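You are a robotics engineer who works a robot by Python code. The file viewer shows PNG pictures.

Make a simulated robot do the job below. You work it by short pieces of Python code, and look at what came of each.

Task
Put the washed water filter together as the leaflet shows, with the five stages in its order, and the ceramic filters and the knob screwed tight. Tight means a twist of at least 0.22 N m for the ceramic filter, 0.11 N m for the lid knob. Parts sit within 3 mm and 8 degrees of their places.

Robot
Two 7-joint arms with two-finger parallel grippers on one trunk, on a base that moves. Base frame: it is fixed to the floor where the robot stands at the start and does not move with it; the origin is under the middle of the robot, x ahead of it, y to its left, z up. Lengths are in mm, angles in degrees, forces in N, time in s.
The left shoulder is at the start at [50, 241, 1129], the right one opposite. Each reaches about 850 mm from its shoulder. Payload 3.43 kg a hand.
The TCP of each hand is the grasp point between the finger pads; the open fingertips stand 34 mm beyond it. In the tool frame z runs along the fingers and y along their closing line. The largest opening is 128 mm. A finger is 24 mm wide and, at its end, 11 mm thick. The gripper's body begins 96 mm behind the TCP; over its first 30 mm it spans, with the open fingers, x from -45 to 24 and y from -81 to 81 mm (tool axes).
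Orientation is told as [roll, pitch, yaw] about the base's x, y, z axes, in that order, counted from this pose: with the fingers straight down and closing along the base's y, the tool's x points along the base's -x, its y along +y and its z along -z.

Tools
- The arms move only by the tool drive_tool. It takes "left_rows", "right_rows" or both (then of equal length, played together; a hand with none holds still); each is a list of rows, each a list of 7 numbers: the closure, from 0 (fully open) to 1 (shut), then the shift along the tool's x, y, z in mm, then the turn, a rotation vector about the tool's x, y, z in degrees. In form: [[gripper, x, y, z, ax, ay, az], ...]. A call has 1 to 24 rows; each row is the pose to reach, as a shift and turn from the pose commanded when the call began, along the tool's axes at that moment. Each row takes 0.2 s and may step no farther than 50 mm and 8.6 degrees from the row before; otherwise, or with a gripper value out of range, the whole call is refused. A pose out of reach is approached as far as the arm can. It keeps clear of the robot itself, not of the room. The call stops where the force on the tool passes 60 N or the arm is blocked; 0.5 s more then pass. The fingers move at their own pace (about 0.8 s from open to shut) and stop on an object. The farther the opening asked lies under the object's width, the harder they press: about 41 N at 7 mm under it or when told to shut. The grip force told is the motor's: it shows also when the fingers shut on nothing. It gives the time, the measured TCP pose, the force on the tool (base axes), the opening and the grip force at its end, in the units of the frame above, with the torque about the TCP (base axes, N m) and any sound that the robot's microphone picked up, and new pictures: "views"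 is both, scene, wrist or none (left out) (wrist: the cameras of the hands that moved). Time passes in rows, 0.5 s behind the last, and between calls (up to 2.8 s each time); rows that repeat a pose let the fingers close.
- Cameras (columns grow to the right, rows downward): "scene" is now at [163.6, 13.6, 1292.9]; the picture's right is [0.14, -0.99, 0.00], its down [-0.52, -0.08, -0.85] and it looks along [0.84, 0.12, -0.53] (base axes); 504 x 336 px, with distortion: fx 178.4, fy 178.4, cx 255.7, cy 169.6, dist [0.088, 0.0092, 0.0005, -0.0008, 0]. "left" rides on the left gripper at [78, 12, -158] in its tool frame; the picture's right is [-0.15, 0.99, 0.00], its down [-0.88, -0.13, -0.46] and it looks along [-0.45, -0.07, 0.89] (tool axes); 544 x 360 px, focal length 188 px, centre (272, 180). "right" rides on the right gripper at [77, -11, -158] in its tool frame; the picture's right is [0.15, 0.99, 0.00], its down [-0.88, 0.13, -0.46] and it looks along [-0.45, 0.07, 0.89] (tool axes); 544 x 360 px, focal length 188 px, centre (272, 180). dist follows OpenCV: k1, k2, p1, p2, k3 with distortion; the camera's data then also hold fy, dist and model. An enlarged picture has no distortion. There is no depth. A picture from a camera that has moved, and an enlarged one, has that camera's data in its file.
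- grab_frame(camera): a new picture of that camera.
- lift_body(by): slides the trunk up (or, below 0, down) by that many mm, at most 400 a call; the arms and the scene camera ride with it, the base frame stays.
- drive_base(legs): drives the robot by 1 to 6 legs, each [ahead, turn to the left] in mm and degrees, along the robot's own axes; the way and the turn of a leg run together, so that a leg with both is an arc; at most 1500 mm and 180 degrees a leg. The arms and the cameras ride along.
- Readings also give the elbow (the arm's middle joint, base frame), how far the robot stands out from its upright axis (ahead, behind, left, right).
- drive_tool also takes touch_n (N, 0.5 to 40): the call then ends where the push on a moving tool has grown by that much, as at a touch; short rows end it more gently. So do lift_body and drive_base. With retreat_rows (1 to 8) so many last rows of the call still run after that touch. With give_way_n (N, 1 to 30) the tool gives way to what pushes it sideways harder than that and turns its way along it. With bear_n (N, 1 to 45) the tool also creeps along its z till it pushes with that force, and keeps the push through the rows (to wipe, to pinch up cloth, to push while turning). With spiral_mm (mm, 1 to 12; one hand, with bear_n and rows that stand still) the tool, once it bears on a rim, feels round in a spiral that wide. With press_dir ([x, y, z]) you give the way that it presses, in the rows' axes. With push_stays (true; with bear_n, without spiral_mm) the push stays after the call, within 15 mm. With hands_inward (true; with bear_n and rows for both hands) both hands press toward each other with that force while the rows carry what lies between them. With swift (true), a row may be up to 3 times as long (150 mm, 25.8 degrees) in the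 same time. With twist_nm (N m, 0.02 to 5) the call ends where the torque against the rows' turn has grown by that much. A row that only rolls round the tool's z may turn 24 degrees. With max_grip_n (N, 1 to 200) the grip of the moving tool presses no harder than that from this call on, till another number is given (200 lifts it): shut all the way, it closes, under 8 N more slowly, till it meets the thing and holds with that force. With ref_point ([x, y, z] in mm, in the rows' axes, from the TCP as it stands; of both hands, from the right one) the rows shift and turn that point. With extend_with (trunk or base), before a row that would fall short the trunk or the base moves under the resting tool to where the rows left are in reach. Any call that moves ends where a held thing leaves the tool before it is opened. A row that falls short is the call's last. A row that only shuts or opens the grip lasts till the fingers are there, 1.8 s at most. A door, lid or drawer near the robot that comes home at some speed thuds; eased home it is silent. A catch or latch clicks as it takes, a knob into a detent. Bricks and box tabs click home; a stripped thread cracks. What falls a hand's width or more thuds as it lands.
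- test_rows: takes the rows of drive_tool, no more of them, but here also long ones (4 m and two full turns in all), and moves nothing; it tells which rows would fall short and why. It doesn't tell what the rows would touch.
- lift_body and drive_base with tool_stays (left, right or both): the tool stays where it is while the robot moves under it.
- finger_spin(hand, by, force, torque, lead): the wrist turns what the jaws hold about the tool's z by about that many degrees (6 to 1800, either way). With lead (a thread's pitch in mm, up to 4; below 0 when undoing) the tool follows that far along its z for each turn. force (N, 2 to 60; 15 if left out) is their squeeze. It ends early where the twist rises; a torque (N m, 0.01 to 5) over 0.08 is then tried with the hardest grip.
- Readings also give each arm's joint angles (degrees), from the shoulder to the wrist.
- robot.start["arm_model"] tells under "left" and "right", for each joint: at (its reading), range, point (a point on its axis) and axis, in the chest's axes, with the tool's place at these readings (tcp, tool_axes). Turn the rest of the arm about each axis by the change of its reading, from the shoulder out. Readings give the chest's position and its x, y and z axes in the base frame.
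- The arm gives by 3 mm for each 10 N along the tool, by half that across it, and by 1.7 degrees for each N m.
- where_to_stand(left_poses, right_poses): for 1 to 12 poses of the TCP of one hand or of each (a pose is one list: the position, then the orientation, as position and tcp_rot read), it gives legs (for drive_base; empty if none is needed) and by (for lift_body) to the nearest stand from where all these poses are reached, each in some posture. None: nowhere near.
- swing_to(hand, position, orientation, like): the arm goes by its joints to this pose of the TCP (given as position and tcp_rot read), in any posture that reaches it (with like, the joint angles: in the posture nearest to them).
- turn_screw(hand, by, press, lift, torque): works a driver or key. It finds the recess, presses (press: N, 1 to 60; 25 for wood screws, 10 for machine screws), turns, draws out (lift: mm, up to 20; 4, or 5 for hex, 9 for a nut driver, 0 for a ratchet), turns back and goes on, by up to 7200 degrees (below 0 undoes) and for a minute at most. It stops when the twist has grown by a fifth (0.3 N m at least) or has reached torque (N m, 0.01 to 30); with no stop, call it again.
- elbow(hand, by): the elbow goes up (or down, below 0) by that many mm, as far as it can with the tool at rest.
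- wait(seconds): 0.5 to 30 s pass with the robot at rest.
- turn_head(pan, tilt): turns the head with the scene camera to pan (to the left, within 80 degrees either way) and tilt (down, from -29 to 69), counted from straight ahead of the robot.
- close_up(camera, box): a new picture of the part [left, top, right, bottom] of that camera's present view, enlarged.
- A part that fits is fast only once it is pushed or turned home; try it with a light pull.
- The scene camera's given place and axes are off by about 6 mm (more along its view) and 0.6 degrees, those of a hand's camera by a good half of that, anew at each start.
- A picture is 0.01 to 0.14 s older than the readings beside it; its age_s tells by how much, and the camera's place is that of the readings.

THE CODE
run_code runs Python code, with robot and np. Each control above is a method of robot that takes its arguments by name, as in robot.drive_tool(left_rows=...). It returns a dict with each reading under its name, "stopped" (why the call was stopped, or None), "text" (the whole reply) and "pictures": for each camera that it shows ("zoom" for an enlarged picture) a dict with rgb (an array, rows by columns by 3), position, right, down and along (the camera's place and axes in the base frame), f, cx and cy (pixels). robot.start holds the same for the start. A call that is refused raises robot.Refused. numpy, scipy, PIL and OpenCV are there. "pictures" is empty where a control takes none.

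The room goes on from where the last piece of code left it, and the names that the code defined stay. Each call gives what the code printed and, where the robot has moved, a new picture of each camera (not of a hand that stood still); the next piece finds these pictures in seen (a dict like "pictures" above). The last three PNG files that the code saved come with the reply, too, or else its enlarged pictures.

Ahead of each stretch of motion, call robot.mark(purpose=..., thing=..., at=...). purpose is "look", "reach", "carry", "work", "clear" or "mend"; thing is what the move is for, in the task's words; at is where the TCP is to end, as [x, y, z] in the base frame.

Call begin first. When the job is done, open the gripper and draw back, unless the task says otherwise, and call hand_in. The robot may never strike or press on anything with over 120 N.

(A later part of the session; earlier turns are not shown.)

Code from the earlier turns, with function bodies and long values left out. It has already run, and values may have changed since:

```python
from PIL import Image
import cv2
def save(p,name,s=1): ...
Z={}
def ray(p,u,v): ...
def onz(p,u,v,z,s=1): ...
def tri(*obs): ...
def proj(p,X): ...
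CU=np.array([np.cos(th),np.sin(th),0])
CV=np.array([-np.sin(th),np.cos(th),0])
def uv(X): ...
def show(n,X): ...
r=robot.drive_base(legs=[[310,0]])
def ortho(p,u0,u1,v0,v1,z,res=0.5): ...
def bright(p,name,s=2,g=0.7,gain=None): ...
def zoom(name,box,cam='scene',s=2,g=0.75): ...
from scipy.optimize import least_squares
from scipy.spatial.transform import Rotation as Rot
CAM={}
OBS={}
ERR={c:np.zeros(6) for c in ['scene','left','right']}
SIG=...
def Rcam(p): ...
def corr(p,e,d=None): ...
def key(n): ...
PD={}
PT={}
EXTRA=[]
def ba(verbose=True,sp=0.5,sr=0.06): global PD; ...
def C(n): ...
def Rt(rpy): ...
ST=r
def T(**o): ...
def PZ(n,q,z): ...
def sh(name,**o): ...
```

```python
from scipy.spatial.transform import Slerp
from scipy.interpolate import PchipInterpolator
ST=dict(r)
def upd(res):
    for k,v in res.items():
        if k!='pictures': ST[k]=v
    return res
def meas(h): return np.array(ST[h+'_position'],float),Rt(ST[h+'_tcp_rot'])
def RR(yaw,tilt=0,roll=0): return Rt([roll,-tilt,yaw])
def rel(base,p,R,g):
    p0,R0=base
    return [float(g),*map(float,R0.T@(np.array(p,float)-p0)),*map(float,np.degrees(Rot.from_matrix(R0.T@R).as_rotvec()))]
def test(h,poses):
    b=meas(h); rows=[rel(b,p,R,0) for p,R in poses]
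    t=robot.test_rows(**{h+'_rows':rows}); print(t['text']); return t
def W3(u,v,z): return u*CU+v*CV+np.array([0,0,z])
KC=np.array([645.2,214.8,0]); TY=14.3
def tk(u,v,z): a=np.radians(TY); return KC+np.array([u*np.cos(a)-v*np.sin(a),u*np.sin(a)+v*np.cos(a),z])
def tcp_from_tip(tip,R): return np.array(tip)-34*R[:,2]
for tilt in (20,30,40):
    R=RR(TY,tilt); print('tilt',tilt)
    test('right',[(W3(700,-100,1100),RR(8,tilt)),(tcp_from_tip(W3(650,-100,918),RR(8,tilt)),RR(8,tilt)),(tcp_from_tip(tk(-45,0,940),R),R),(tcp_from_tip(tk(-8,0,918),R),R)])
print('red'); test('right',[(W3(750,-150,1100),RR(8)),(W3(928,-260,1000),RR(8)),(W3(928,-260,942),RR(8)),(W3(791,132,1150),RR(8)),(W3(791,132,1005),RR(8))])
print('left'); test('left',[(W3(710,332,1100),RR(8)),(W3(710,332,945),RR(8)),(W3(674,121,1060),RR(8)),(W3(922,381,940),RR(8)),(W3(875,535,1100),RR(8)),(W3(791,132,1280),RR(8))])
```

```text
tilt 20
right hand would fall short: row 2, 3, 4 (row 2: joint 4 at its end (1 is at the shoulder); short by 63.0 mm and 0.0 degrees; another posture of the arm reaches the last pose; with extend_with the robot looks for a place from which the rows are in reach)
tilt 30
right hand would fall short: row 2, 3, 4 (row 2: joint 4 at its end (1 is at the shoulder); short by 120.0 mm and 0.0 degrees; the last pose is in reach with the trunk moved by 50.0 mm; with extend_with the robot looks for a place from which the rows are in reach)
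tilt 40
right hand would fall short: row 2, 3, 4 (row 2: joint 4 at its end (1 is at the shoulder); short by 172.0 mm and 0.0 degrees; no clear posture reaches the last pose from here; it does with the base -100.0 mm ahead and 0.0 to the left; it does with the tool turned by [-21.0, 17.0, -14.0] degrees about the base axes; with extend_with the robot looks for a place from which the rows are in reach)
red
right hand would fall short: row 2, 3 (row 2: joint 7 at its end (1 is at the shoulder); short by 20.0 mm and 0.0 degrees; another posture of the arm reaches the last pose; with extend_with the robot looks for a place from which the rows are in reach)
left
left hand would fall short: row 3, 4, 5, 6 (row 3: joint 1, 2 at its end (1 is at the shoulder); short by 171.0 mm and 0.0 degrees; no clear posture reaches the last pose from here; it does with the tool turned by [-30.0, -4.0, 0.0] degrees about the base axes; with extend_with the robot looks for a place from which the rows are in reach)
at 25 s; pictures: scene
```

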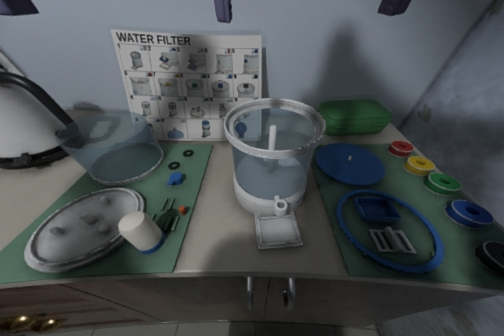

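```python
AM=robot.start['arm_model']
def fk(h,q,full=False):
    m=AM[h]; R=np.eye(3); t=np.zeros(3); P=[];A=[]
    for i in range(7):
        a=np.array(m['axis'][i],float); a/=np.linalg.norm(a); p=np.array(m['point'][i],float)
        P.append(R@p+t); A.append(R@a)
        ang=np.radians(q[i]-m['at'][i]); K=np.array([[0,-a[2],a[1]],[a[2],0,-a[0]],[-a[1],a[0],0]])
        Ri=np.eye(3)+np.sin(ang)*K+(1-np.cos(ang))*K@K
        t=R@(p-Ri@p)+t; R=R@Ri
    tcp=R@np.array(m['tcp'])+t; Ro=R@np.array(m['tool_axes']).T
    return (tcp,Ro,np.array(P),np.array(A)) if full else (tcp,Ro)
LIM=np.array(AM['left']['range'],float)
def chest(): return np.array(ST['chest position'],float),np.array(ST['chest axes'],float).T
def chest_at(u,v,z,hd=8.7): return W3(u,v,z),Rot.from_euler('z',hd,degrees=True).as_matrix()
# closed-form-ish: scan elbow swivel numerically
def ik(h,p,R,q0,ch=None,w=0.0,it=60):
    c,Rc=ch or chest(); pt=Rc.T@(np.array(p)-c); Rr=Rc.T@R; q=np.array(q0,float)
    for _ in range(it):
        t,Ro,P,A=fk(h,q,True)
        e=np.concatenate([(pt-t)/300,Rot.from_matrix(Rr@Ro.T).as_rotvec()])
        J=np.concatenate([np.cross(A,t-P).T/300,A.T])
        Jp=J.T@np.linalg.inv(J@J.T+1e-4*np.eye(6)); dq=Jp@e
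        mid=LIM.mean(1); half=(LIM[:,1]-LIM[:,0])/2; x=(q-mid)/half
        dq+=w*(np.eye(7)-Jp@J)@(-x**5/np.radians(half))
        n=np.abs(dq).max(); dq*=min(1,0.25/max(n,1e-9))
        q=np.clip(q+np.degrees(dq),LIM[:,0],LIM[:,1])
        if n<2e-4: break
    t,Ro,P,A=fk(h,q,True)
    err=np.linalg.norm(pt-t)+300*np.linalg.norm(Rot.from_matrix(Rr@Ro.T).as_rotvec())
    marg=np.minimum(q-LIM[:,0],LIM[:,1]-q).min()
    return q,err,marg,c+Rc@P[3]
QN={'right':[40,40,-40,80,0,60,0],'left':[40,40,40,80,0,60,0]}
rng=np.random.default_rng(0)
def iks(h,p,R,ch=None,n=14):
    out=[]
    for k in range(n):
        q0=rng.uniform(LIM[:,0]*0.8+LIM[:,1]*0.2,LIM[:,1]*0.8+LIM[:,0]*0.2) if k else ST[h+'_joint angles']
        q,e,m,el=ik(h,p,R,q0,ch,w=0.3,it=120)
        if e<3 and not any(np.abs(q-o[0]).max()<12 for o in out): out.append((q,m,el))
    return sorted(out,key=lambda o:-o[1])
for h in ('left','right'):
    t,Ro=fk(h,ST[h+'_joint angles']); c,Rc=chest(); print(c+Rc@t,ST[h+'_position'])
for ub in (327,260):
  ch=chest_at(ub,166,1128); print('base u',ub)
  for nm,h,p,R in [('gridpick','right',tcp_from_tip(W3(640,-100,915),RR(8,35)),RR(8,35)),('gridplace','right',tcp_from_tip(tk(-12,0,918),RR(TY,35)),RR(TY,35)),('red','right',W3(928,-260,942),RR(8)),('rod','right',W3(791,132,1130),RR(8)),('tap','left',W3(674,121,1035),RR(TY)),('plug','left',W3(710,332,945),RR(8)),('knob','left',W3(791,132,1280),RR(8))]:
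    for q,m,el in iks(h,p,R,ch)[:3]: print(' ',nm,q.round(0),round(m),uv(el))
```

```text
[ 620.71  512.06 1277.6 ] [621.7, 512.1, 1278.3]
[ 673.66  220.91 1282.5 ] [675.1, 221.7, 1283.1]
base u 327
  red [ 97.  -2.  95.  43. -98. -92. -40.] 21 [ 687.4  -80.1 1165.2]
  red [ 97.  40. -93.  43.  93. -94.   4.] 21 [ 628.2 -258.3 1155. ]
  red [  89.   40.  -75.   43.   79. -100.    3.] 15 [ 631.2 -256.3 1130.4]
  rod [ 127.   11. -102.   71.  -54.   98. -120.] 17 [ 627.2 -113.9 1310.8]
  rod [ 124.   12.  -97.   71.  122. -101.   61.] 14 [ 635.5 -116.3 1298.4]
  tap [121.   5. -96.  96. -59.  85. -87.] 28 [ 641.   419.5 1287.9]
  tap [118.   6. -92.  96. 117. -88.  95.] 27 [ 650.3  420.8 1271.2]
  plug [ 110.   44. -102.  118.  -77.   85. -108.] 26 [ 598.   610.2 1203.3]
  plug [107.  44. -99. 118. 102. -87.  72.] 26 [ 599.8  611.5 1193.8]
  plug [-52. 142.  56. 118. 113. -70.  67.] 5 [ 581.3  586.8 1275.5]
base u 260
  gridplace [ 116.   21. -108.  137. -113.   80.  -65.] 7 [ 583.1 -164.9 1250.1]
  gridplace [ 111.   22. -104.  137.   66.  -84.  113.] 7 [ 590.1 -171.  1227.9]
  rod [ 122.    2. -103.   48.  -59.  103. -134.] 12 [ 578.3  -65.5 1287.8]
  rod [ 120.    3.  -97.   48.  116. -105.   48.] 10 [ 583.6  -67.4 1278.7]
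  tap [118.   3. -98.  82. -61.  88. -98.] 26 [ 582.9  407.6 1272.6]
  tap [115.   4. -94.  82. 115. -91.  83.] 24 [ 590.6  409.6 1256.8]
  plug [ 107.   39. -102.  103.  -78.   86. -118.] 29 [ 551.8  587.3 1196.7]
  plug [105.  39. -99. 103. 101. -87.  62.] 28 [ 552.8  588.2 1190.4]
  plug [-58. 147.  58. 103. 114. -73.  57.] 0 [ 539.3  566.2 1261.4]
at 25 s; pictures: none, as the robot has not moved
```

```python
QG=[112,25,-102,110,-85,85,-90]
def best(h,p,R,ch,q0=QG):
    q,e,m,el=ik(h,p,R,q0,ch,w=0.3,it=150); return q,e,m,el
poses={'trayP':(tcp_from_tip(W3(712,-99,916),RR(9,15)),RR(9,15)),'trayS':(tcp_from_tip(tk(-8,0,916),RR(TY,15)),RR(TY,15)),
'gridP':(tcp_from_tip(W3(645,-99,917),RR(8,30)),RR(8,30)),'gridIn':(tcp_from_tip(tk(-35,-20,940),RR(TY,30)),RR(TY,30)),'gridS':(tcp_from_tip(tk(-9,0,922),RR(TY,30)),RR(TY,30)),
'red':(W3(928,-260,945),RR(-10)),'black':(W3(622,-247,945),RR(-10)),'rod':(W3(791,132,1130),RR(8)),'rodlow':(W3(791,132,1005),RR(8)),'lidtop':(W3(791,132,1270),RR(8))}
for ub in (327,280,240,200):
  for zc in (1220,1128,1050):
    ch=chest_at(ub,166,zc); s=''
    for n,(p,R) in poses.items():
        q,e,m,el=best('right',p,R,ch); s+=f" {n}:{'X' if e>3 else round(m)}"
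    print(ub,zc,s)
```

```text
327 1220  trayP:8 trayS:12 gridP:X gridIn:X gridS:3 red:14 black:15 rod:25 rodlow:33 lidtop:11
327 1128  trayP:9 trayS:13 gridP:X gridIn:X gridS:1 red:13 black:16 rod:16 rodlow:27 lidtop:X
327 1050  trayP:14 trayS:17 gridP:X gridIn:2 gridS:6 red:9 black:3 rod:7 rodlow:21 lidtop:X
280 1220  trayP:18 trayS:20 gridP:X gridIn:2 gridS:9 red:X black:24 rod:23 rodlow:31 lidtop:7
280 1128  trayP:18 trayS:20 gridP:X gridIn:2 gridS:8 red:X black:16 rod:14 rodlow:25 lidtop:X
280 1050  trayP:23 trayS:25 gridP:X gridIn:7 gridS:12 red:X black:4 rod:2 rodlow:19 lidtop:X
240 1220  trayP:27 trayS:28 gridP:1 gridIn:8 gridS:16 red:X black:30 rod:20 rodlow:29 lidtop:X
240 1128  trayP:27 trayS:28 gridP:X gridIn:8 gridS:14 red:X black:17 rod:9 rodlow:23 lidtop:X
240 1050  trayP:25 trayS:32 gridP:3 gridIn:13 gridS:18 red:X black:7 rod:X rodlow:15 lidtop:X
200 1220  trayP:37 trayS:36 gridP:8 gridIn:15 gridS:23 red:X black:30 rod:16 rodlow:25 lidtop:X
200 1128  trayP:33 trayS:36 gridP:7 gridIn:15 gridS:22 red:X black:19 rod:X rodlow:19 lidtop:X
200 1050  trayP:27 trayS:32 gridP:11 gridIn:20 gridS:25 red:X black:10 rod:X rodlow:9 lidtop:X
at 25 s; pictures: none, as the robot has not moved
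```

```python
CMD={}; GR={'left':0.0,'right':0.0}; LOG=[]
def gw(w): return float(np.clip(1-w/128,0,1))
def base_pose(h): return CMD.get(h) or meas(h)
def plan(h,wps,vmax=40,amax=7.5,n=None,ease=True):
    """wps: list of (pos,R,closure or None); smooth path through them"""
    p0,R0=base_pose(h); P=[p0];Rs=[R0];G=[GR[h]]
    for w in wps: P.append(np.array(w[0],float));Rs.append(w[1]);G.append(G[-1] if len(w)<3 or w[2] is None else w[2])
    d=[max(np.linalg.norm(P[i+1]-P[i])/vmax,np.degrees(Rot.from_matrix(Rs[i].T@Rs[i+1]).magnitude())/amax,0.05) for i in range(len(P)-1)]
    s=np.concatenate([[0],np.cumsum(d)]); fp=PchipInterpolator(s,np.array(P)); fr=Slerp(s,Rot.from_matrix(np.array(Rs)))
    N=n or max(1,int(np.ceil(s[-1]*(1.25 if ease else 1)+(0.5 if ease else 0))))
    while True:
        t=np.arange(N+1)/N
        if ease:
            a=min(0.5,max(0.2,1.5/N)); vm=1/(1-a)
            t=np.where(t<a,vm*t*t/(2*a),np.where(t>1-a,1-vm*(1-t)**2/(2*a),vm*(t-a/2)))
        ss=np.clip(t*s[-1],0,s[-1]); pp=fp(ss); rr=fr(ss)
        if np.linalg.norm(np.diff(pp,axis=0),axis=1).max()<49 and np.degrees((rr[:-1].inv()*rr[1:]).magnitude()).max()<8.4: break
        N+=1
    gg=np.interp(ss,s,G)
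    return [(pp[i],rr[i].as_matrix(),gg[i]) for i in range(1,N+1)]
def brief(r,hs):
    for h in hs:
        print(h,'pos',r[h+'_position'],'uv',uv(r[h+'_position']),'rot',r[h+'_tcp_rot'],'F',r[h+'_contact_force'],'T',r[h+'_torque'],'w',r[h+'_gripper_width'],'gf',r[h+'_finger_force'],'q',np.round(r[h+'_joint angles']))
    extra=[l for l in r['text'].split('\n') if not any(l.startswith(k) for k in ('clock','left_','right_','trunk','robot x','stands','chest','head'))]
    print('t',r['clock'],'stopped:',r['stopped'],extra)
def run(paths,**kw):
    hs=list(paths); N=max(len(paths[h]) for h in hs)
    for h in hs: paths[h]=paths[h]+[paths[h][-1]]*(N-len(paths[h]))
    k=int(np.ceil(N/24)); m=int(np.ceil(N/k))
    for i in range(0,N,m):
        a={h+'_rows':[rel(base_pose(h),*w) for w in paths[h][i:i+m]] for h in hs}
        r=upd(robot.drive_tool(**a,**kw))
        for h in hs:
            w=paths[h][min(i+m,N)-1]; GR[h]=w[2]; CMD[h]=(w[0],w[1])
            dev=np.linalg.norm(meas(h)[0]-w[0])
            if r['stopped'] or dev>6 or any(x in kw for x in('bear_n','give_way_n')): CMD.pop(h); print(h,'off by',(meas(h)[0]-w[0]).round(1))
        if r['stopped']: break
    brief(r,hs); return r
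def check(h,path):
    b=base_pose(h); idx=np.unique(np.linspace(0,len(path)-1,min(24,len(path))).round().astype(int))
    t=robot.test_rows(**{h+'_rows':[rel(b,*path[i]) for i in idx]})['text']; print(t); return 'fall short' not in t or 'no row' in t
def go(h,wps,vmax=40,amax=7.5,hold=0,ease=True,**kw):
    p=plan(h,wps,vmax,amax,ease=ease); return run({h:p+[p[-1]]*hold},**kw)
TP={}
def zoom(name,box,cam='scene',s=2,g=0.75):
    r=robot.close_up(camera=cam,box=[int(round(b)) for b in box])
    p=r['pictures']['zoom']; Z[name]=p; CAM[name]=cam
    if cam!='scene': TP[name]=meas(cam)
    bright(p,name+'.png',s,g); return p
def look(name,cam,X,half=45,**k):
    """enlarged picture round the world point X"""
    f=robot.grab_frame(camera=cam)['pictures'][cam]; q=proj(corr(f,ERR[cam]),X)[0]; H,Wd=f['rgb'].shape[:2]
    hw=half;hh=half*H/Wd; q=np.clip(q,[hw,hh],[Wd-hw,H-hh])
    return zoom(name,[q[0]-hw,q[1]-hh,q[0]+hw,q[1]+hh],cam,**k)
robot.mark(purpose="reach",thing="drip tray",at=W3(680,-99,1050).tolist())
r=upd(robot.drive_base(legs=[[-112,0]])); print(r['robot x, y, heading']); brief(r,['right'])
path=plan('right',[(W3(630,-20,1200),RR(9,7),gw(110)),(W3(672,-99,1040),RR(9,15),gw(92))])
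if check('right',path): pass
```

```text
[191.0, 193.8, 8.7]
right pos [566.4, 204.5, 1282.9] uv [ 589.8  121.6 1282.9] rot [0.1, -0.1, 8.6] F [0.2, -0.4, 0.7] T [0.04, 0.01, 0.0] w 128.0 gf 0.0 q [ 144.    9.  -96.   63.  -41.  115. -118.]
t 26.1 stopped: None []
every row is in reach
at 26 s; pictures: scene, right, left
```

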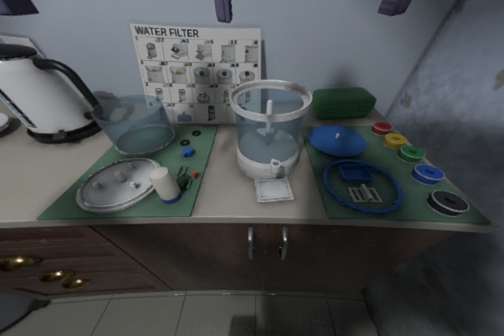

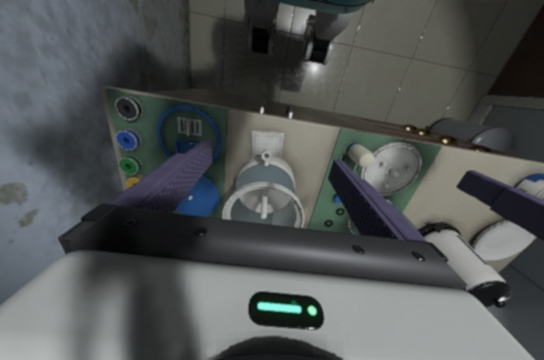

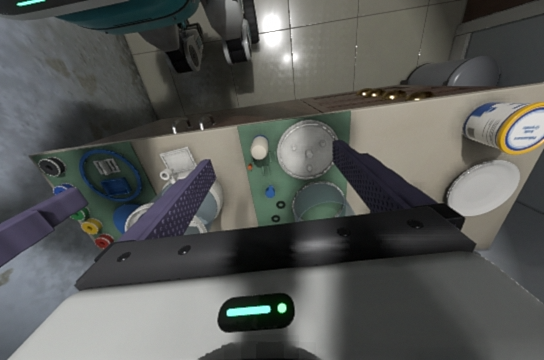

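```python
r=run({'right':path})
look('n1','right',W3(680,-99,915),half=60)
look('n2','right',tk(10,0,950),half=70)
zoom('n3',[0,0,544,360],'right')
```

```text
right pos [675.9, -2.9, 1040.4] uv [ 668.6  -99.3 1040.4] rot [0.1, -14.6, 9.0] F [-0.3, 0.7, 0.5] T [0.03, 0.02, 0.02] w 91.9 gf 0.0 q [ 131.   57. -113.  113.  -77.   84. -128.]
t 28.8 stopped: None ["right joints allow a turn about the tool's z of: [300.0, -40.0]"]
at 29 s; pictures: scene, right, n1.png, n2.png, n3.png
```

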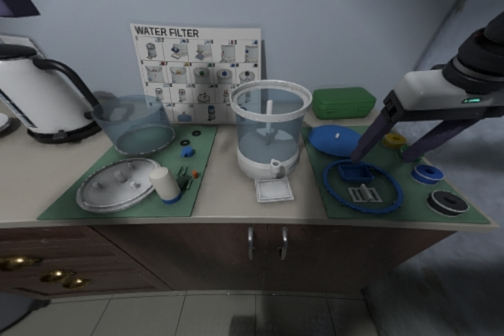

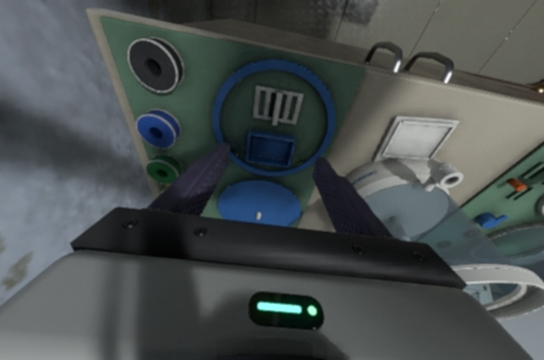

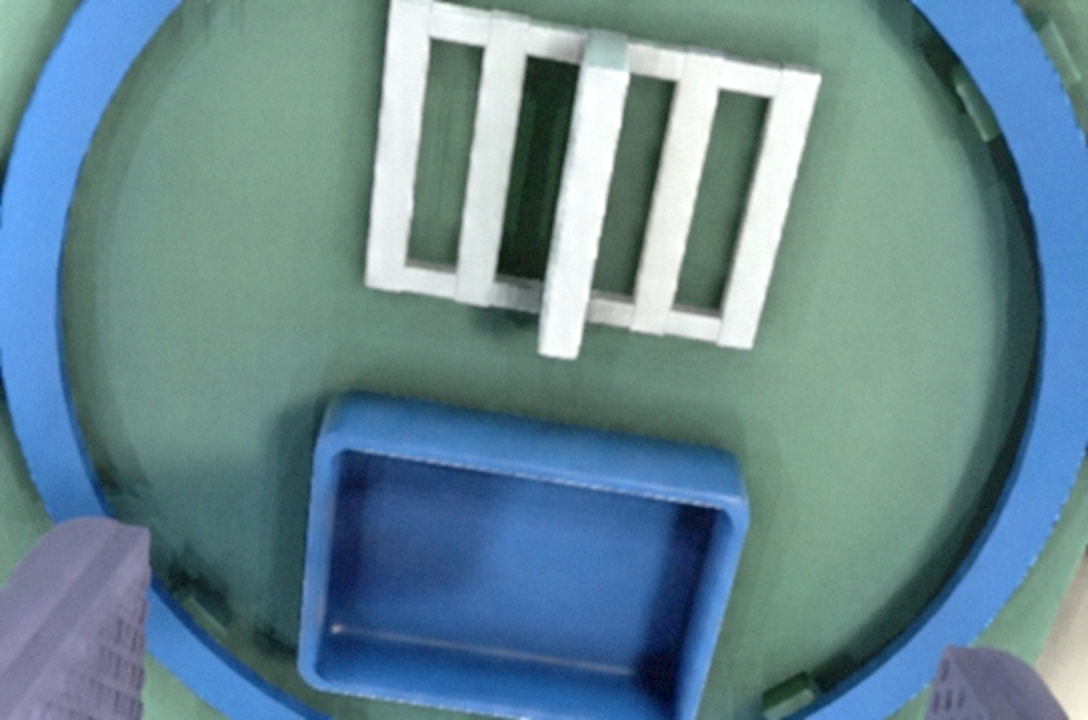

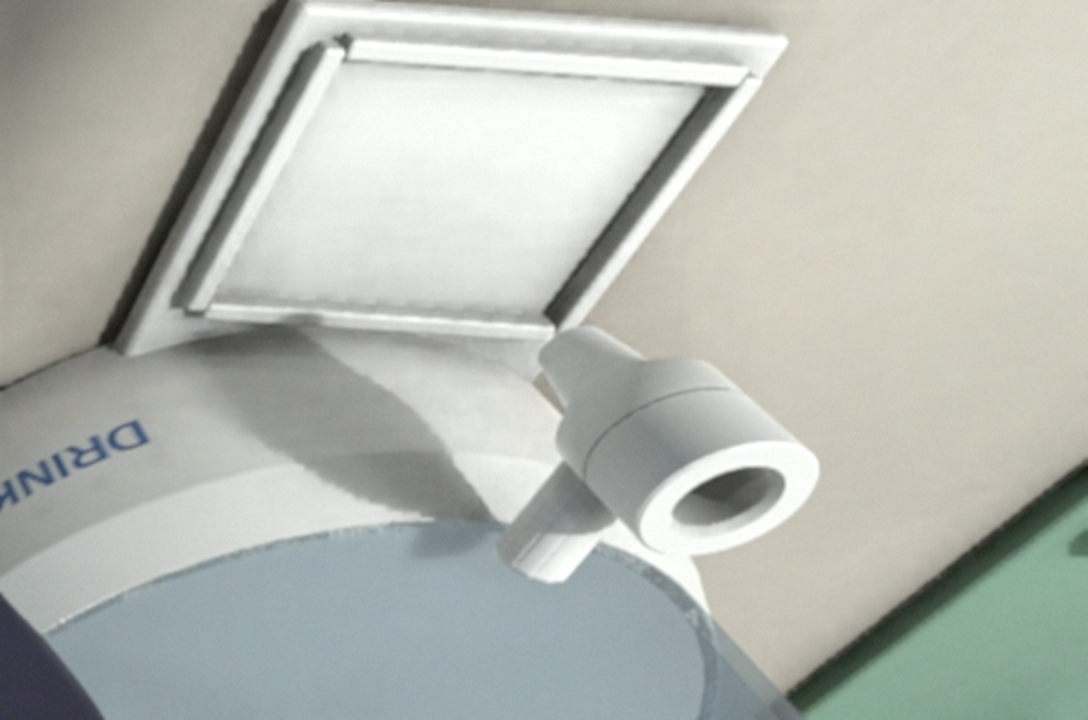

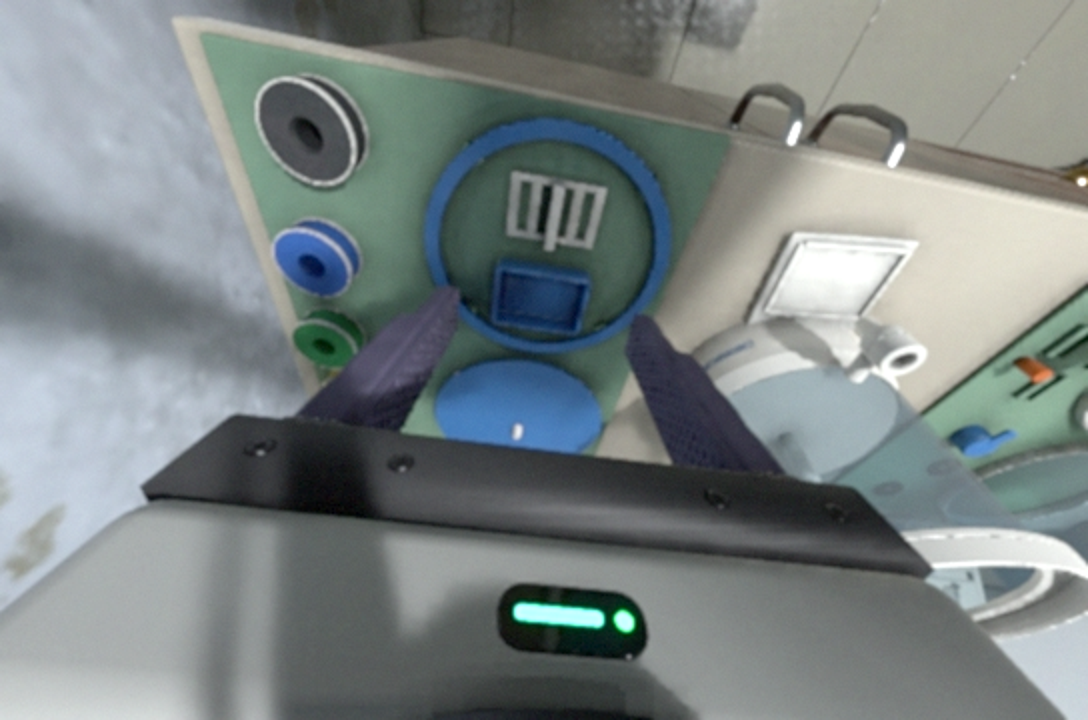

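```python
OBS['hFL']['n2']=(785,36); OBS['hFR']['n2']=(299,1); OBS['tap']['n2']=(728,497)
OBS['gFL']['n1']=(822,74); OBS['gFR']['n1']=(390,0)
del OBS['gFR']['n1']
OBS['gBL']=dict(k2=(353,382),hr2=(773,388),t1=(795,529),n1=(752,349))
OBS['gBR']=dict(k2=(611,382),hr2=(607,388),t1=(921,529),n1=(364,287))
OBS['finBL']=dict(k2=(497,355),hr2=(697,410),t1=(853,507),n1=(578,358))
OBS['finBR']=dict(k2=(522,355),hr2=(680,410),t1=(864,507),n1=(538,354))
OBS['kFL']=dict(k1=(336,561),k3=(700,170),t2=(286,536),n2=(742,80))
OBS['kFR']=dict(k1=(677,529),k3=(358,154),t2=(645,511),n2=(347,53))
OBS['kBL']=dict(k1=(306,328),k3=(680,443),t2=(315,380),n2=(555,326))
OBS['kBR']=dict(k1=(615,299),k3=(351,428),t2=(655,350),n2=(210,306))
OBS['green']['n3']=(323,345); OBS['plug']['n3']=(1043,374)
del OBS['lFR']['e1']; del OBS['filt']['e1']
ba()
zoom('n4',[200,115,360,215],'right')
for n in TP:
    t,R=TP[n]; print(n,R.T@(Z[n]['position']-t),R.T@Z[n]['along'],R.T@Z[n]['right'])
```

```text
scene [ 1.52 -3.74  1.43 -0.21 -0.19  0.36] +- [1.27 1.32 1.02 0.11 0.09 0.06]
left [ 1.81  0.48  4.96 -0.22 -0.18  0.18] +- [1.52 1.46 1.46 0.14 0.1  0.09]
right [ 0.14  1.52  4.16 -0.08 -0.15 -0.1 ] +- [1.34 1.25 1.23 0.1  0.09 0.08]
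hFL [601.4 250.9 904.8] uv [631.  162.5 904.8] +- [0.9 1.1 1.5]
hFR [623.4 162.8 904.3] uv [640.3  72.2 904.3] +- [0.9 1.1 1.5]
tap [649.7 216.4 994.5] uv [674.  121.5 994.5] +- [0.9 1.2 1.4]
rod [ 763.8  244.6 1086.6] uv [ 790.9  133.2 1086.6] +- [1.2 1.3 1.5]
plug [656.  430.6 928.2] uv [710.7 332.7 928.2] +- [1.1 1.3 1.6]
w1 [858.4 509.2 910.3] uv [922.2 381.6 910.3] +- [1.9 1.6 2. ]
w2 [799.3 525.4 910.5] uv [866.1 406.  910.5] +- [1.7 1.6 1.9]
lFR [542.7 399.8 904.3] uv [594.2 318.4 904.3] +- [1.  1.2 1.6]
lBR [916.4 450.8 905.3] uv [971.4 315.5 905.3] +- [1.9 1.6 2.1]
filt [586.9 463.7 992.4] uv [647.  375.2 992.4] +- [1.  1.3 1.5]
post [611.4 598.8 946.2] uv [690.6 505.4 946.2] +- [1.2 1.4 1.7]
gFL [634.8  23.8 910.3] uv [631.7 -66.9 910.3] +- [0.9 1.2 1.5]
gFR [644.1 -38.5 910.2] uv [ 632.  -130.   910.2] +- [1.  1.2 1.6]
red [ 956.1 -124.3  929.4] uv [ 928.6 -259.4  929.4] +- [1.9 1.5 1.9]
green [ 823.  -157.9  930.8] uv [ 792.1 -273.6  930.8] +- [1.8 1.5 1.8]
lFL [501.6 704.4 906.1] uv [596.9 625.7 906.1] +- [1.5 2.  2.3]
gBL [676.9  30.  910.8] uv [674.3 -66.8 910.8] +- [1.  1.2 1.6]
gBR [686.8 -32.4 910. ] uv [ 675.2 -130.1  910. ] +- [1.1 1.2 1.7]
finBL [681.1   1.9 924.2] uv [674.5 -95.3 924.2] +- [1.  1.2 1.6]
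finBR [682.5  -4.2 923.9] uv [ 674.9 -101.5  923.9] +- [1.  1.2 1.6]
kFL [609.2 243.7 911.9] uv [637.7 154.3 911.9] +- [0.9 1.1 1.5]
kFR [627.4 173.3 911. ] uv [645.7  82.  911. ] +- [0.9 1.1 1.5]
kBL [662.9 257.7 910.6] uv [692.9 160.6 910.6] +- [1.  1.2 1.5]
kBR [681.1 186.5 911.8] uv [700.8  87.4 911.8] +- [1.  1.2 1.5]
big [('filt', 'h1', array([-0.2, -3.8])), ('hFL', 'k1', array([0.8, 3.6])), ('red', 'rightmat', array([-0.5,  4.5]))]
n1 [  77.13  -10.56 -157.76] [-0.45  0.07  0.89] [ 0.15  0.99 -0.  ]
n2 [  77.13  -10.56 -157.76] [-0.45  0.07  0.89] [ 0.15  0.99 -0.  ]
n3 [  77.13  -10.56 -157.76] [-0.45  0.07  0.89] [ 0.15  0.99 -0.  ]
n4 [  77.13  -10.56 -157.76] [-0.45  0.07  0.89] [ 0.15  0.99 -0.  ]
at 29 s; pictures: n4.png
```

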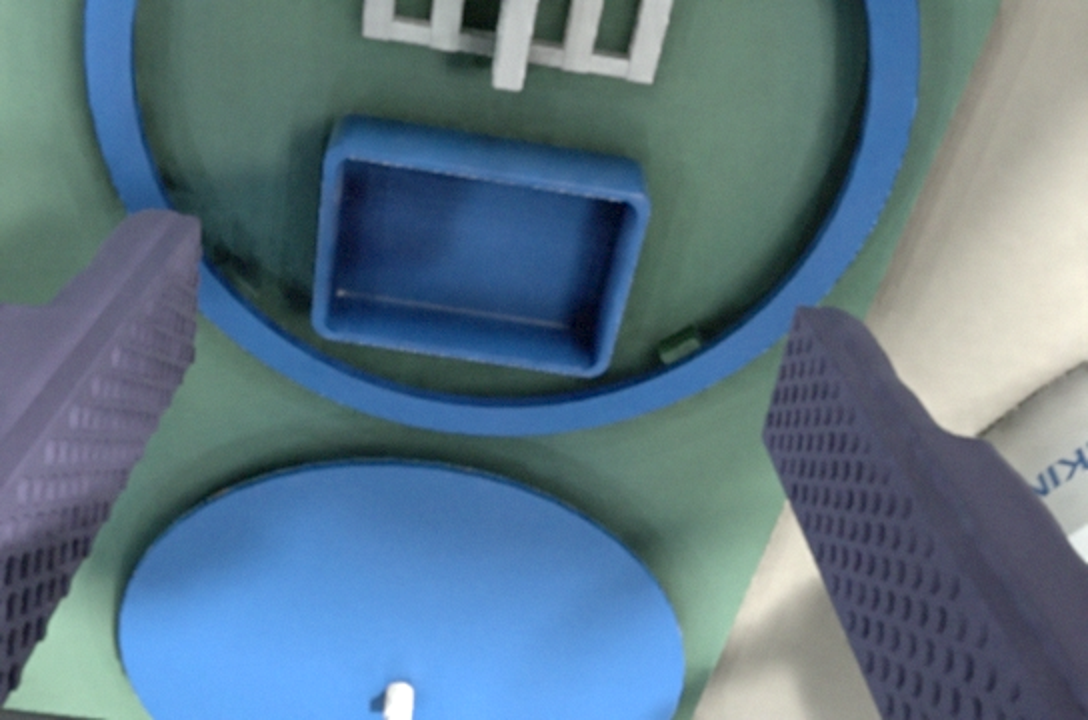

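```python
import inspect
NOM={}
for h,pos in (('right',[77.4,-10.9,-158.0]),('left',[77.5,11.3,-158.0])):
    n='n1' if h=='right' else 'fl'
    R=TP[n][1] if n in TP else Rt([0.0,-0.1,8.7])
    NOM[h]=dict(position=np.array(pos),right=R.T@Z[n]['right'],down=R.T@Z[n]['down'],along=R.T@Z[n]['along'])
    print(h,{k:v.round(4).tolist() for k,v in NOM[h].items()})
def toolcam(n,e=None):
    p=dict(Z[n]); p.update(NOM[CAM[n]]); return corr(p,ERR[CAM[n]] if e is None else e)
FING=[('fr',128,[(218,214),(218,322),(850,306),(818,402)]),('fl',128,[(211,303),(241,401),(842,210),(843,317)]),('n4',91.9,[(200,218),(194,355),(797,307),(763,437)])]
def fres(E,X):
    hw,dg,tz=X['GEO']; r=[(hw-12)/0.7,dg/1.0,(tz-34)/1.0]
    for n,w,q in FING:
        P=[(hw,-w/2-dg,tz),(-hw,-w/2-dg,tz),(hw,w/2+dg,tz),(-hw,w/2+dg,tz)]
        r+=list(((proj(toolcam(n,E[CAM[n]]),P)-np.array(q)/2)/1.3).ravel())
    return np.array(r)
def ba(verbose=True,sp=0.5,sr=0.06):
    global PD
    names=[k for k in OBS if len(OBS[k])>=2 or k=='GEO']
    keys=sorted({key(n) for k in names for n in OBS[k]}); ki={k:i for i,k in enumerate(keys)}
    cams=['scene','left','right']
    X0=[PT[k] if k in PT else tri(*[(Z[n],*q,2) for n,q in OBS[k].items()])[0] for k in names]
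    x0=np.concatenate([np.concatenate([ERR[c] for c in cams]),np.concatenate([PD.get(k,np.zeros(6)) for k in keys]),np.ravel(X0)])
    pics=sorted({n for k in names for n in OBS[k]})
    byp={n:[(i,np.array(OBS[k][n])/2) for i,k in enumerate(names) if n in OBS[k]] for n in pics}
    kk={n:ki[key(n)] for n in pics}
    def res(x,det=False):
        E={c:x[6*i:6*i+6] for i,c in enumerate(cams)}; D=x[18:18+6*len(keys)].reshape(-1,6); X=x[18+6*len(keys):].reshape(-1,3)
        r=[E[c]/SIG[c] for c in cams]+[(D/np.array([sp]*3+[sr]*3)).ravel()]; out=[]
        for n in pics:
            p=corr(Z[n],E[CAM[n]],D[kk[n]]); I=[i for i,_ in byp[n]]
            e=proj(p,X[I])-np.array([q for _,q in byp[n]])
            r.append((e/0.9).ravel())
            if det: out+=[(names[i],n,(2*ee).round(1)) for i,ee in zip(I,e)]
        for f in EXTRA: r.append(np.atleast_1d(f(E,dict(zip(names,X)))))
        return out if det else np.concatenate(r)
    s=least_squares(res,x0,loss='soft_l1',f_scale=2.0,max_nfev=25)
    x=s.x
    for i,c in enumerate(cams): ERR[c]=x[6*i:6*i+6]
    PD={k:x[18+6*i:24+6*i] for k,i in ki.items()}
    PT.update(dict(zip(names,x[18+6*len(keys):].reshape(-1,3))))
    sd=np.sqrt(np.diag(np.linalg.inv(s.jac.T@s.jac)))
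    for i,c in enumerate(cams): print(c,ERR[c],'+-',sd[6*i:6*i+6])
    for i,k in enumerate(names):
        if verbose is True or (verbose and k in verbose): print(k,PT[k].round(1),'uv',uv(PT[k]),'+-',sd[18+6*len(keys)+3*i:][:3].round(1))
    print('big',[o for o in res(x,True) if np.abs(o[2]).max()>3.5])
OBS['GEO']={}; PT['GEO']=np.array([12,0,34.]); EXTRA[:]=[fres]
ba(); print(fres(ERR,PT).round(1))
```

```text
right {'position': [77.4, -10.9, -158.0], 'right': [0.1495, 0.9888, -0.0031], 'down': [-0.8798, 0.1316, -0.4567], 'along': [-0.4512, 0.071, 0.8896]}
left {'position': [77.5, 11.3, -158.0], 'right': [-0.1451, 0.9894, 0.0006], 'down': [-0.8821, -0.1291, -0.453], 'along': [-0.4481, -0.0663, 0.8915]}
scene [ 2.62 -4.87  1.45 -0.23 -0.14  0.4 ] +- [0.82 1.08 0.95 0.11 0.08 0.06]
left [ 0.96  3.45  4.73 -0.09 -0.19  0.23] +- [0.45 0.63 1.11 0.1  0.09 0.08]
right [-1.44  2.05  3.99 -0.09 -0.16 -0.05] +- [0.35 0.56 1.08 0.1  0.08 0.07]
hFL [602.4 249.7 905.3] uv [631.9 161.3 905.3] +- [0.7 0.6 1.2]
hFR [624.4 161.6 904.8] uv [641.1  70.9 904.8] +- [0.7 0.5 1.2]
tap [650.8 215.2 995. ] uv [674.8 120.1 995. ] +- [0.6 0.5 1.1]
rod [ 765.1  243.3 1087.1] uv [ 792.   131.7 1087.1] +- [0.9 0.6 1.3]
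plug [657.2 429.6 928.7] uv [711.8 331.5 928.7] +- [0.8 0.7 1.3]
w1 [859.9 508.1 910.7] uv [923.6 380.2 910.7] +- [1.7 1.1 1.8]
w2 [800.8 524.3 910.9] uv [867.4 404.7 910.9] +- [1.4 1.1 1.7]
lFR [543.9 398.9 904.8] uv [595.2 317.3 904.8] +- [0.8 0.6 1.3]
lBR [917.9 449.5 905.6] uv [972.6 314.  905.6] +- [1.7 1.1 1.9]
filt [588.2 462.7 993. ] uv [648.2 374.1 993. ] +- [0.8 0.6 1.2]
post [612.9 597.9 946.7] uv [691.9 504.4 946.7] +- [1.  0.9 1.4]
gFL [635.6  22.5 910.8] uv [632.3 -68.4 910.8] +- [0.7 0.5 1.3]
gFR [644.8 -39.9 910.7] uv [ 632.6 -131.4  910.7] +- [0.8 0.6 1.3]
red [ 957.  -126.   929.7] uv [ 929.3 -261.2  929.7] +- [1.7 1.  1.7]
green [ 823.8 -159.5  931.1] uv [ 792.6 -275.4  931.1] +- [1.7 1.1 1.7]
lFL [503.1 704.1 906.5] uv [598.4 625.2 906.5] +- [1.2 1.6 2.1]
gBL [677.8  28.7 911.2] uv [675.  -68.3 911.2] +- [0.8 0.5 1.4]
gBR [687.6 -33.8 910.5] uv [ 675.8 -131.5  910.5] +- [0.9 0.6 1.5]
finBL [682.    0.5 924.7] uv [675.1 -96.7 924.7] +- [0.8 0.5 1.4]
finBR [683.3  -5.5 924.4] uv [ 675.5 -102.9  924.4] +- [0.8 0.5 1.4]
kFL [610.2 242.6 912.4] uv [638.6 153.  912.4] +- [0.7 0.6 1.2]
kFR [628.4 172.1 911.5] uv [646.5  80.7 911.5] +- [0.7 0.5 1.2]
kBL [664.  256.6 911.1] uv [693.8 159.2 911.1] +- [0.7 0.6 1.3]
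kBR [682.2 185.2 912.3] uv [701.6  86.  912.3] +- [0.7 0.6 1.3]
GEO [11.5  0.9 34.4] uv [11.5 -0.7 34.4] +- [0.2 0.3 0.9]
big [('filt', 'i3', array([ 0.4, -3.7])), ('red', 'rightmat', array([-0.5,  4.5]))]
[-0.7  0.9  0.4 -0.2 -0.1 -0.4 -0.7 -0.7 -0.3 -0.4  0.3 -0.4  0.1  0.1  0.1  0.2  0.4  0.   0.4  0.4  0.6  0.2  0.9  0.6 -0.4 -0.1 -0.6]
at 29 s; pictures: none, as the robot has not moved
```

```python
from scipy.ndimage import map_coordinates, gaussian_filter
def circ(c,r,a0=0,a1=360,n=72):
    a=np.radians(np.linspace(a0,a1,n)); return np.stack([c[0]+r*np.cos(a),c[1]+r*np.sin(a),np.full(n,float(c[2]))],1)
def seg(a,b,n=14): return np.linspace(np.array(a,float),np.array(b,float),n)
def rect(c,yaw,lu,lv,cut=4):
    a=np.radians(yaw); U=np.array([np.cos(a),np.sin(a),0]);V=np.array([-np.sin(a),np.cos(a),0]); c=np.array(c,float)
    hu,hv=lu/2,lv/2
    return dict(F=seg(c-hu*U-(hv-cut)*V,c-hu*U+(hv-cut)*V),B=seg(c+hu*U-(hv-cut)*V,c+hu*U+(hv-cut)*V),L=seg(c+hv*V-(hu-cut)*U,c+hv*V+(hu-cut)*U),R=seg(c-hv*V-(hu-cut)*U,c-hv*V+(hu-cut)*U))
def overlay(n,curves,out=None,cam=None,g=0.75,s=2):
    p=cam or C(n); bright(Z[n],'_t.png',s,g); im=np.array(Image.open('_t.png'))
    cols=[(255,0,0),(0,255,0),(255,255,0),(255,0,255),(0,255,255)]
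    for i,cv in enumerate(curves):
        for q in proj(p,cv)*s-0.5:
            if np.all(np.abs(q)<5000): cv2.circle(im,(int(round(q[0]*16)),int(round(q[1]*16))),20,cols[i%5],-1,cv2.LINE_AA,4)
    Image.fromarray(im).save(out or 'ov_'+n+'.png')
def edgefit(model,x0,ws=(6,4,3),prior=None,cams=None,sig=1.0,verbose=True):
    """model(x)-> list of (picture name, Nx3 curve)"""
    x=np.array(x0,float); x0=x.copy(); IM={}; CC={}
    for n,_ in model(x):
        if n not in IM: IM[n]=[gaussian_filter(np.sqrt(Z[n]['rgb'][...,c].astype(float))*16,sig) for c in range(3)]; CC[n]=(cams or {}).get(n) or C(n)
    for w in ws:
        D=[]
        for n,cv in model(x):
            q=proj(CC[n],cv); t=np.gradient(q,axis=0); t/=np.linalg.norm(t,axis=1,keepdims=True)+1e-9; nn=np.stack([-t[:,1],t[:,0]],1)
            o=np.arange(-w-1,w+1.01,0.25); S=q[:,None]+o[None,:,None]*nn[:,None]-0.5
            g=np.sqrt(sum(np.gradient(map_coordinates(im,[S[...,1],S[...,0]],order=1,mode='nearest'),0.25,axis=1)**2 for im in IM[n]))
            g=gaussian_filter(g,(0,2)); gi=(g*np.exp(-(o/(1.6*w))**2))[:,4:-4].argmax(1)+4
            H,Wd=IM[n][0].shape; ok=(q[:,0]>2)&(q[:,0]<Wd-2)&(q[:,1]>2)&(q[:,1]<H-2)
            gm=g[np.arange(len(q)),gi]; D.append((q+o[gi,None]*nn,nn,ok*np.clip(gm/4,0,1)))
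        def res(x):
            r=[(((proj(CC[n],cv)-d[0])*d[1]).sum(1)*d[2]) for (n,cv),d in zip(model(x),D)]
            if prior is not None: r.append((x-x0)/np.array(prior))
            return np.concatenate(r)
        s=least_squares(res,x,loss='cauchy',f_scale=0.7); x=s.x
    if verbose: print('fit',x.round(2),'med res',np.median(np.abs(s.fun)).round(2))
    return x
def mtray(x):
    e=rect([x[0],x[1],x[2]],x[3],x[4],x[5]); b=rect([x[0],x[1],x[6]],x[3],x[4],x[5])
    return [('n4',e['B']),('n4',e['L']),('n4',e['R']),('n4',b['F']),('k2',e['B']),('k2',e['R']),('k2',b['F']),('k2',b['L'])]
c=W3(719,-100,924)
xt=edgefit(mtray,[*c,9,52,70,905.5],ws=(10,6,3),prior=[20,20,20,20,20,20,1]); print(uv(xt[:3]))
for n in ('n4','k2'): overlay(n,[cv for m,cv in mtray(xt) if m==n]+list(rect(xt[:3],xt[3],xt[4],xt[5]).values()))
```

```text
fit [728.65   2.63 923.87   8.28  50.28  69.3  904.68] med res 0.25
[ 721.6 -101.3  923.9]
at 29 s; pictures: ov_n4.png, _t.png, ov_k2.png
```

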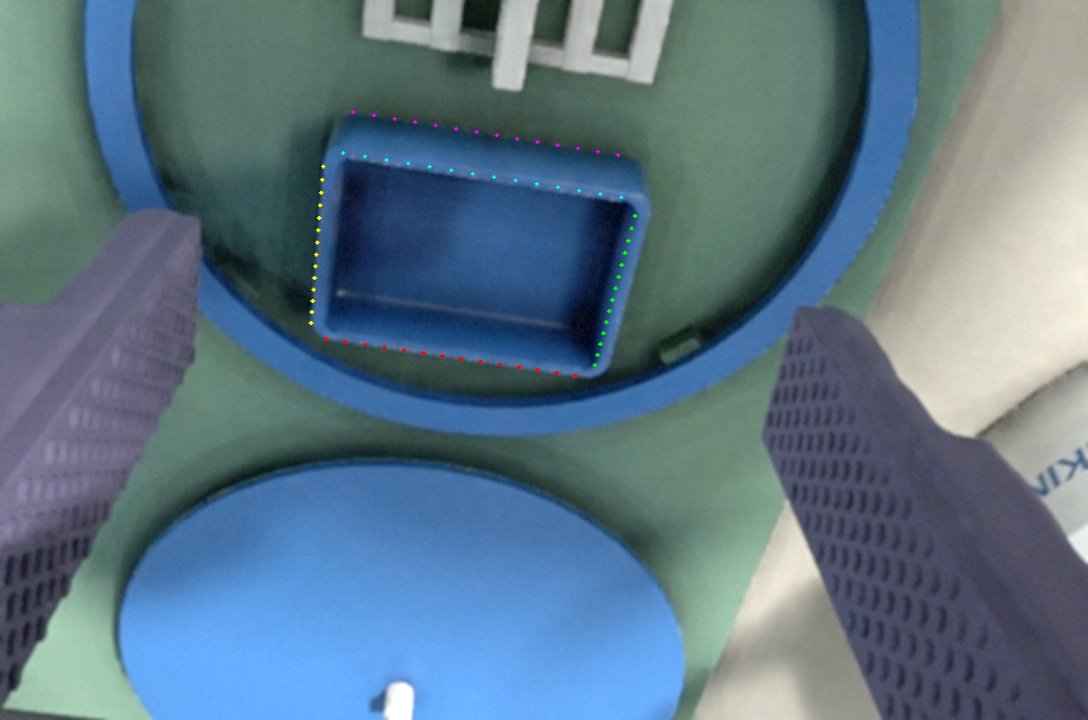

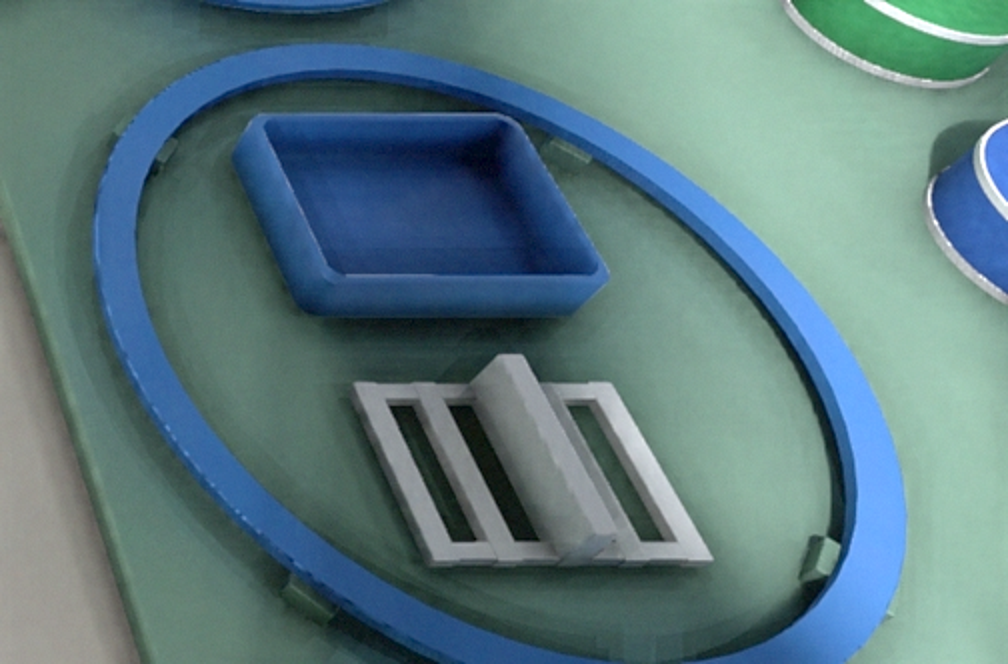

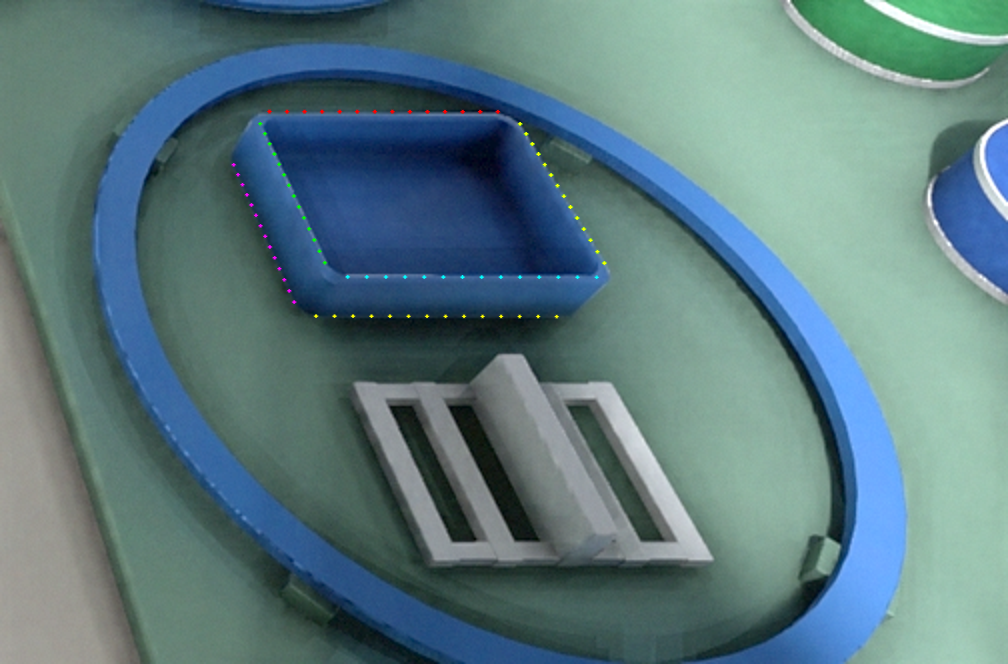

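```python
def enh(p,s=2,g=0.75):
    a=p['rgb'].astype(float)/255; a=np.clip(a/np.percentile(a,99.5),0,1)**g
    return Image.fromarray((a*255).astype(np.uint8)).resize((int(a.shape[1]*s),int(a.shape[0]*s)),Image.BICUBIC)
def overlay(n,curves,out=None,cam=None,g=0.75,s=2):
    p=cam or C(n); im=np.array(enh(Z[n],s,g))
    cols=[(255,0,0),(0,255,0),(255,255,0),(255,0,255),(0,255,255)]
    for i,cv in enumerate(curves):
        for q in proj(p,cv)*s-0.5:
            if np.all(np.abs(q)<5000): cv2.circle(im,(int(round(q[0]*16)),int(round(q[1]*16))),20,cols[i%5],-1,cv2.LINE_AA,4)
    Image.fromarray(im).save(out or n+'.png')
_run=run
def run(paths,**kw):
    r=_run(paths,**kw); CMD.clear(); return r
CMD.clear()
R=RR(8.3,15); tg=tcp_from_tip(W3(716.5,-100.6,918),R)
robot.mark(purpose="reach",thing="drip tray",at=tg.tolist())
r=go('right',[(tg+[0,0,35]-6*CU,R,gw(88)),(tg,R,gw(88))],vmax=30)
print('target',uv(tg))
look('n5','right',W3(716,-100,920),half=90)
overlay('n5',list(rect(W3(721.5,-100.6,924.5),8.3,51,71).values()))
look('n6','scene',W3(716,-100,930),half=50)
```

```text
right pos [714.2, 1.9, 950.6] uv [ 707.2 -100.   950.6] rot [-0.2, -15.3, 8.3] F [0.1, 0.3, -0.1] T [0.01, 0.0, 0.0] w 88.1 gf 0.0 q [ 120.   55. -118.  111.  -88.   72. -126.]
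t 30.3 stopped: None ["right joints allow a turn about the tool's z of: [300.0, -40.0]"]
target [ 707.7 -100.6  950.8]
at 30 s; pictures: scene, right, n5.png, n6.png
```

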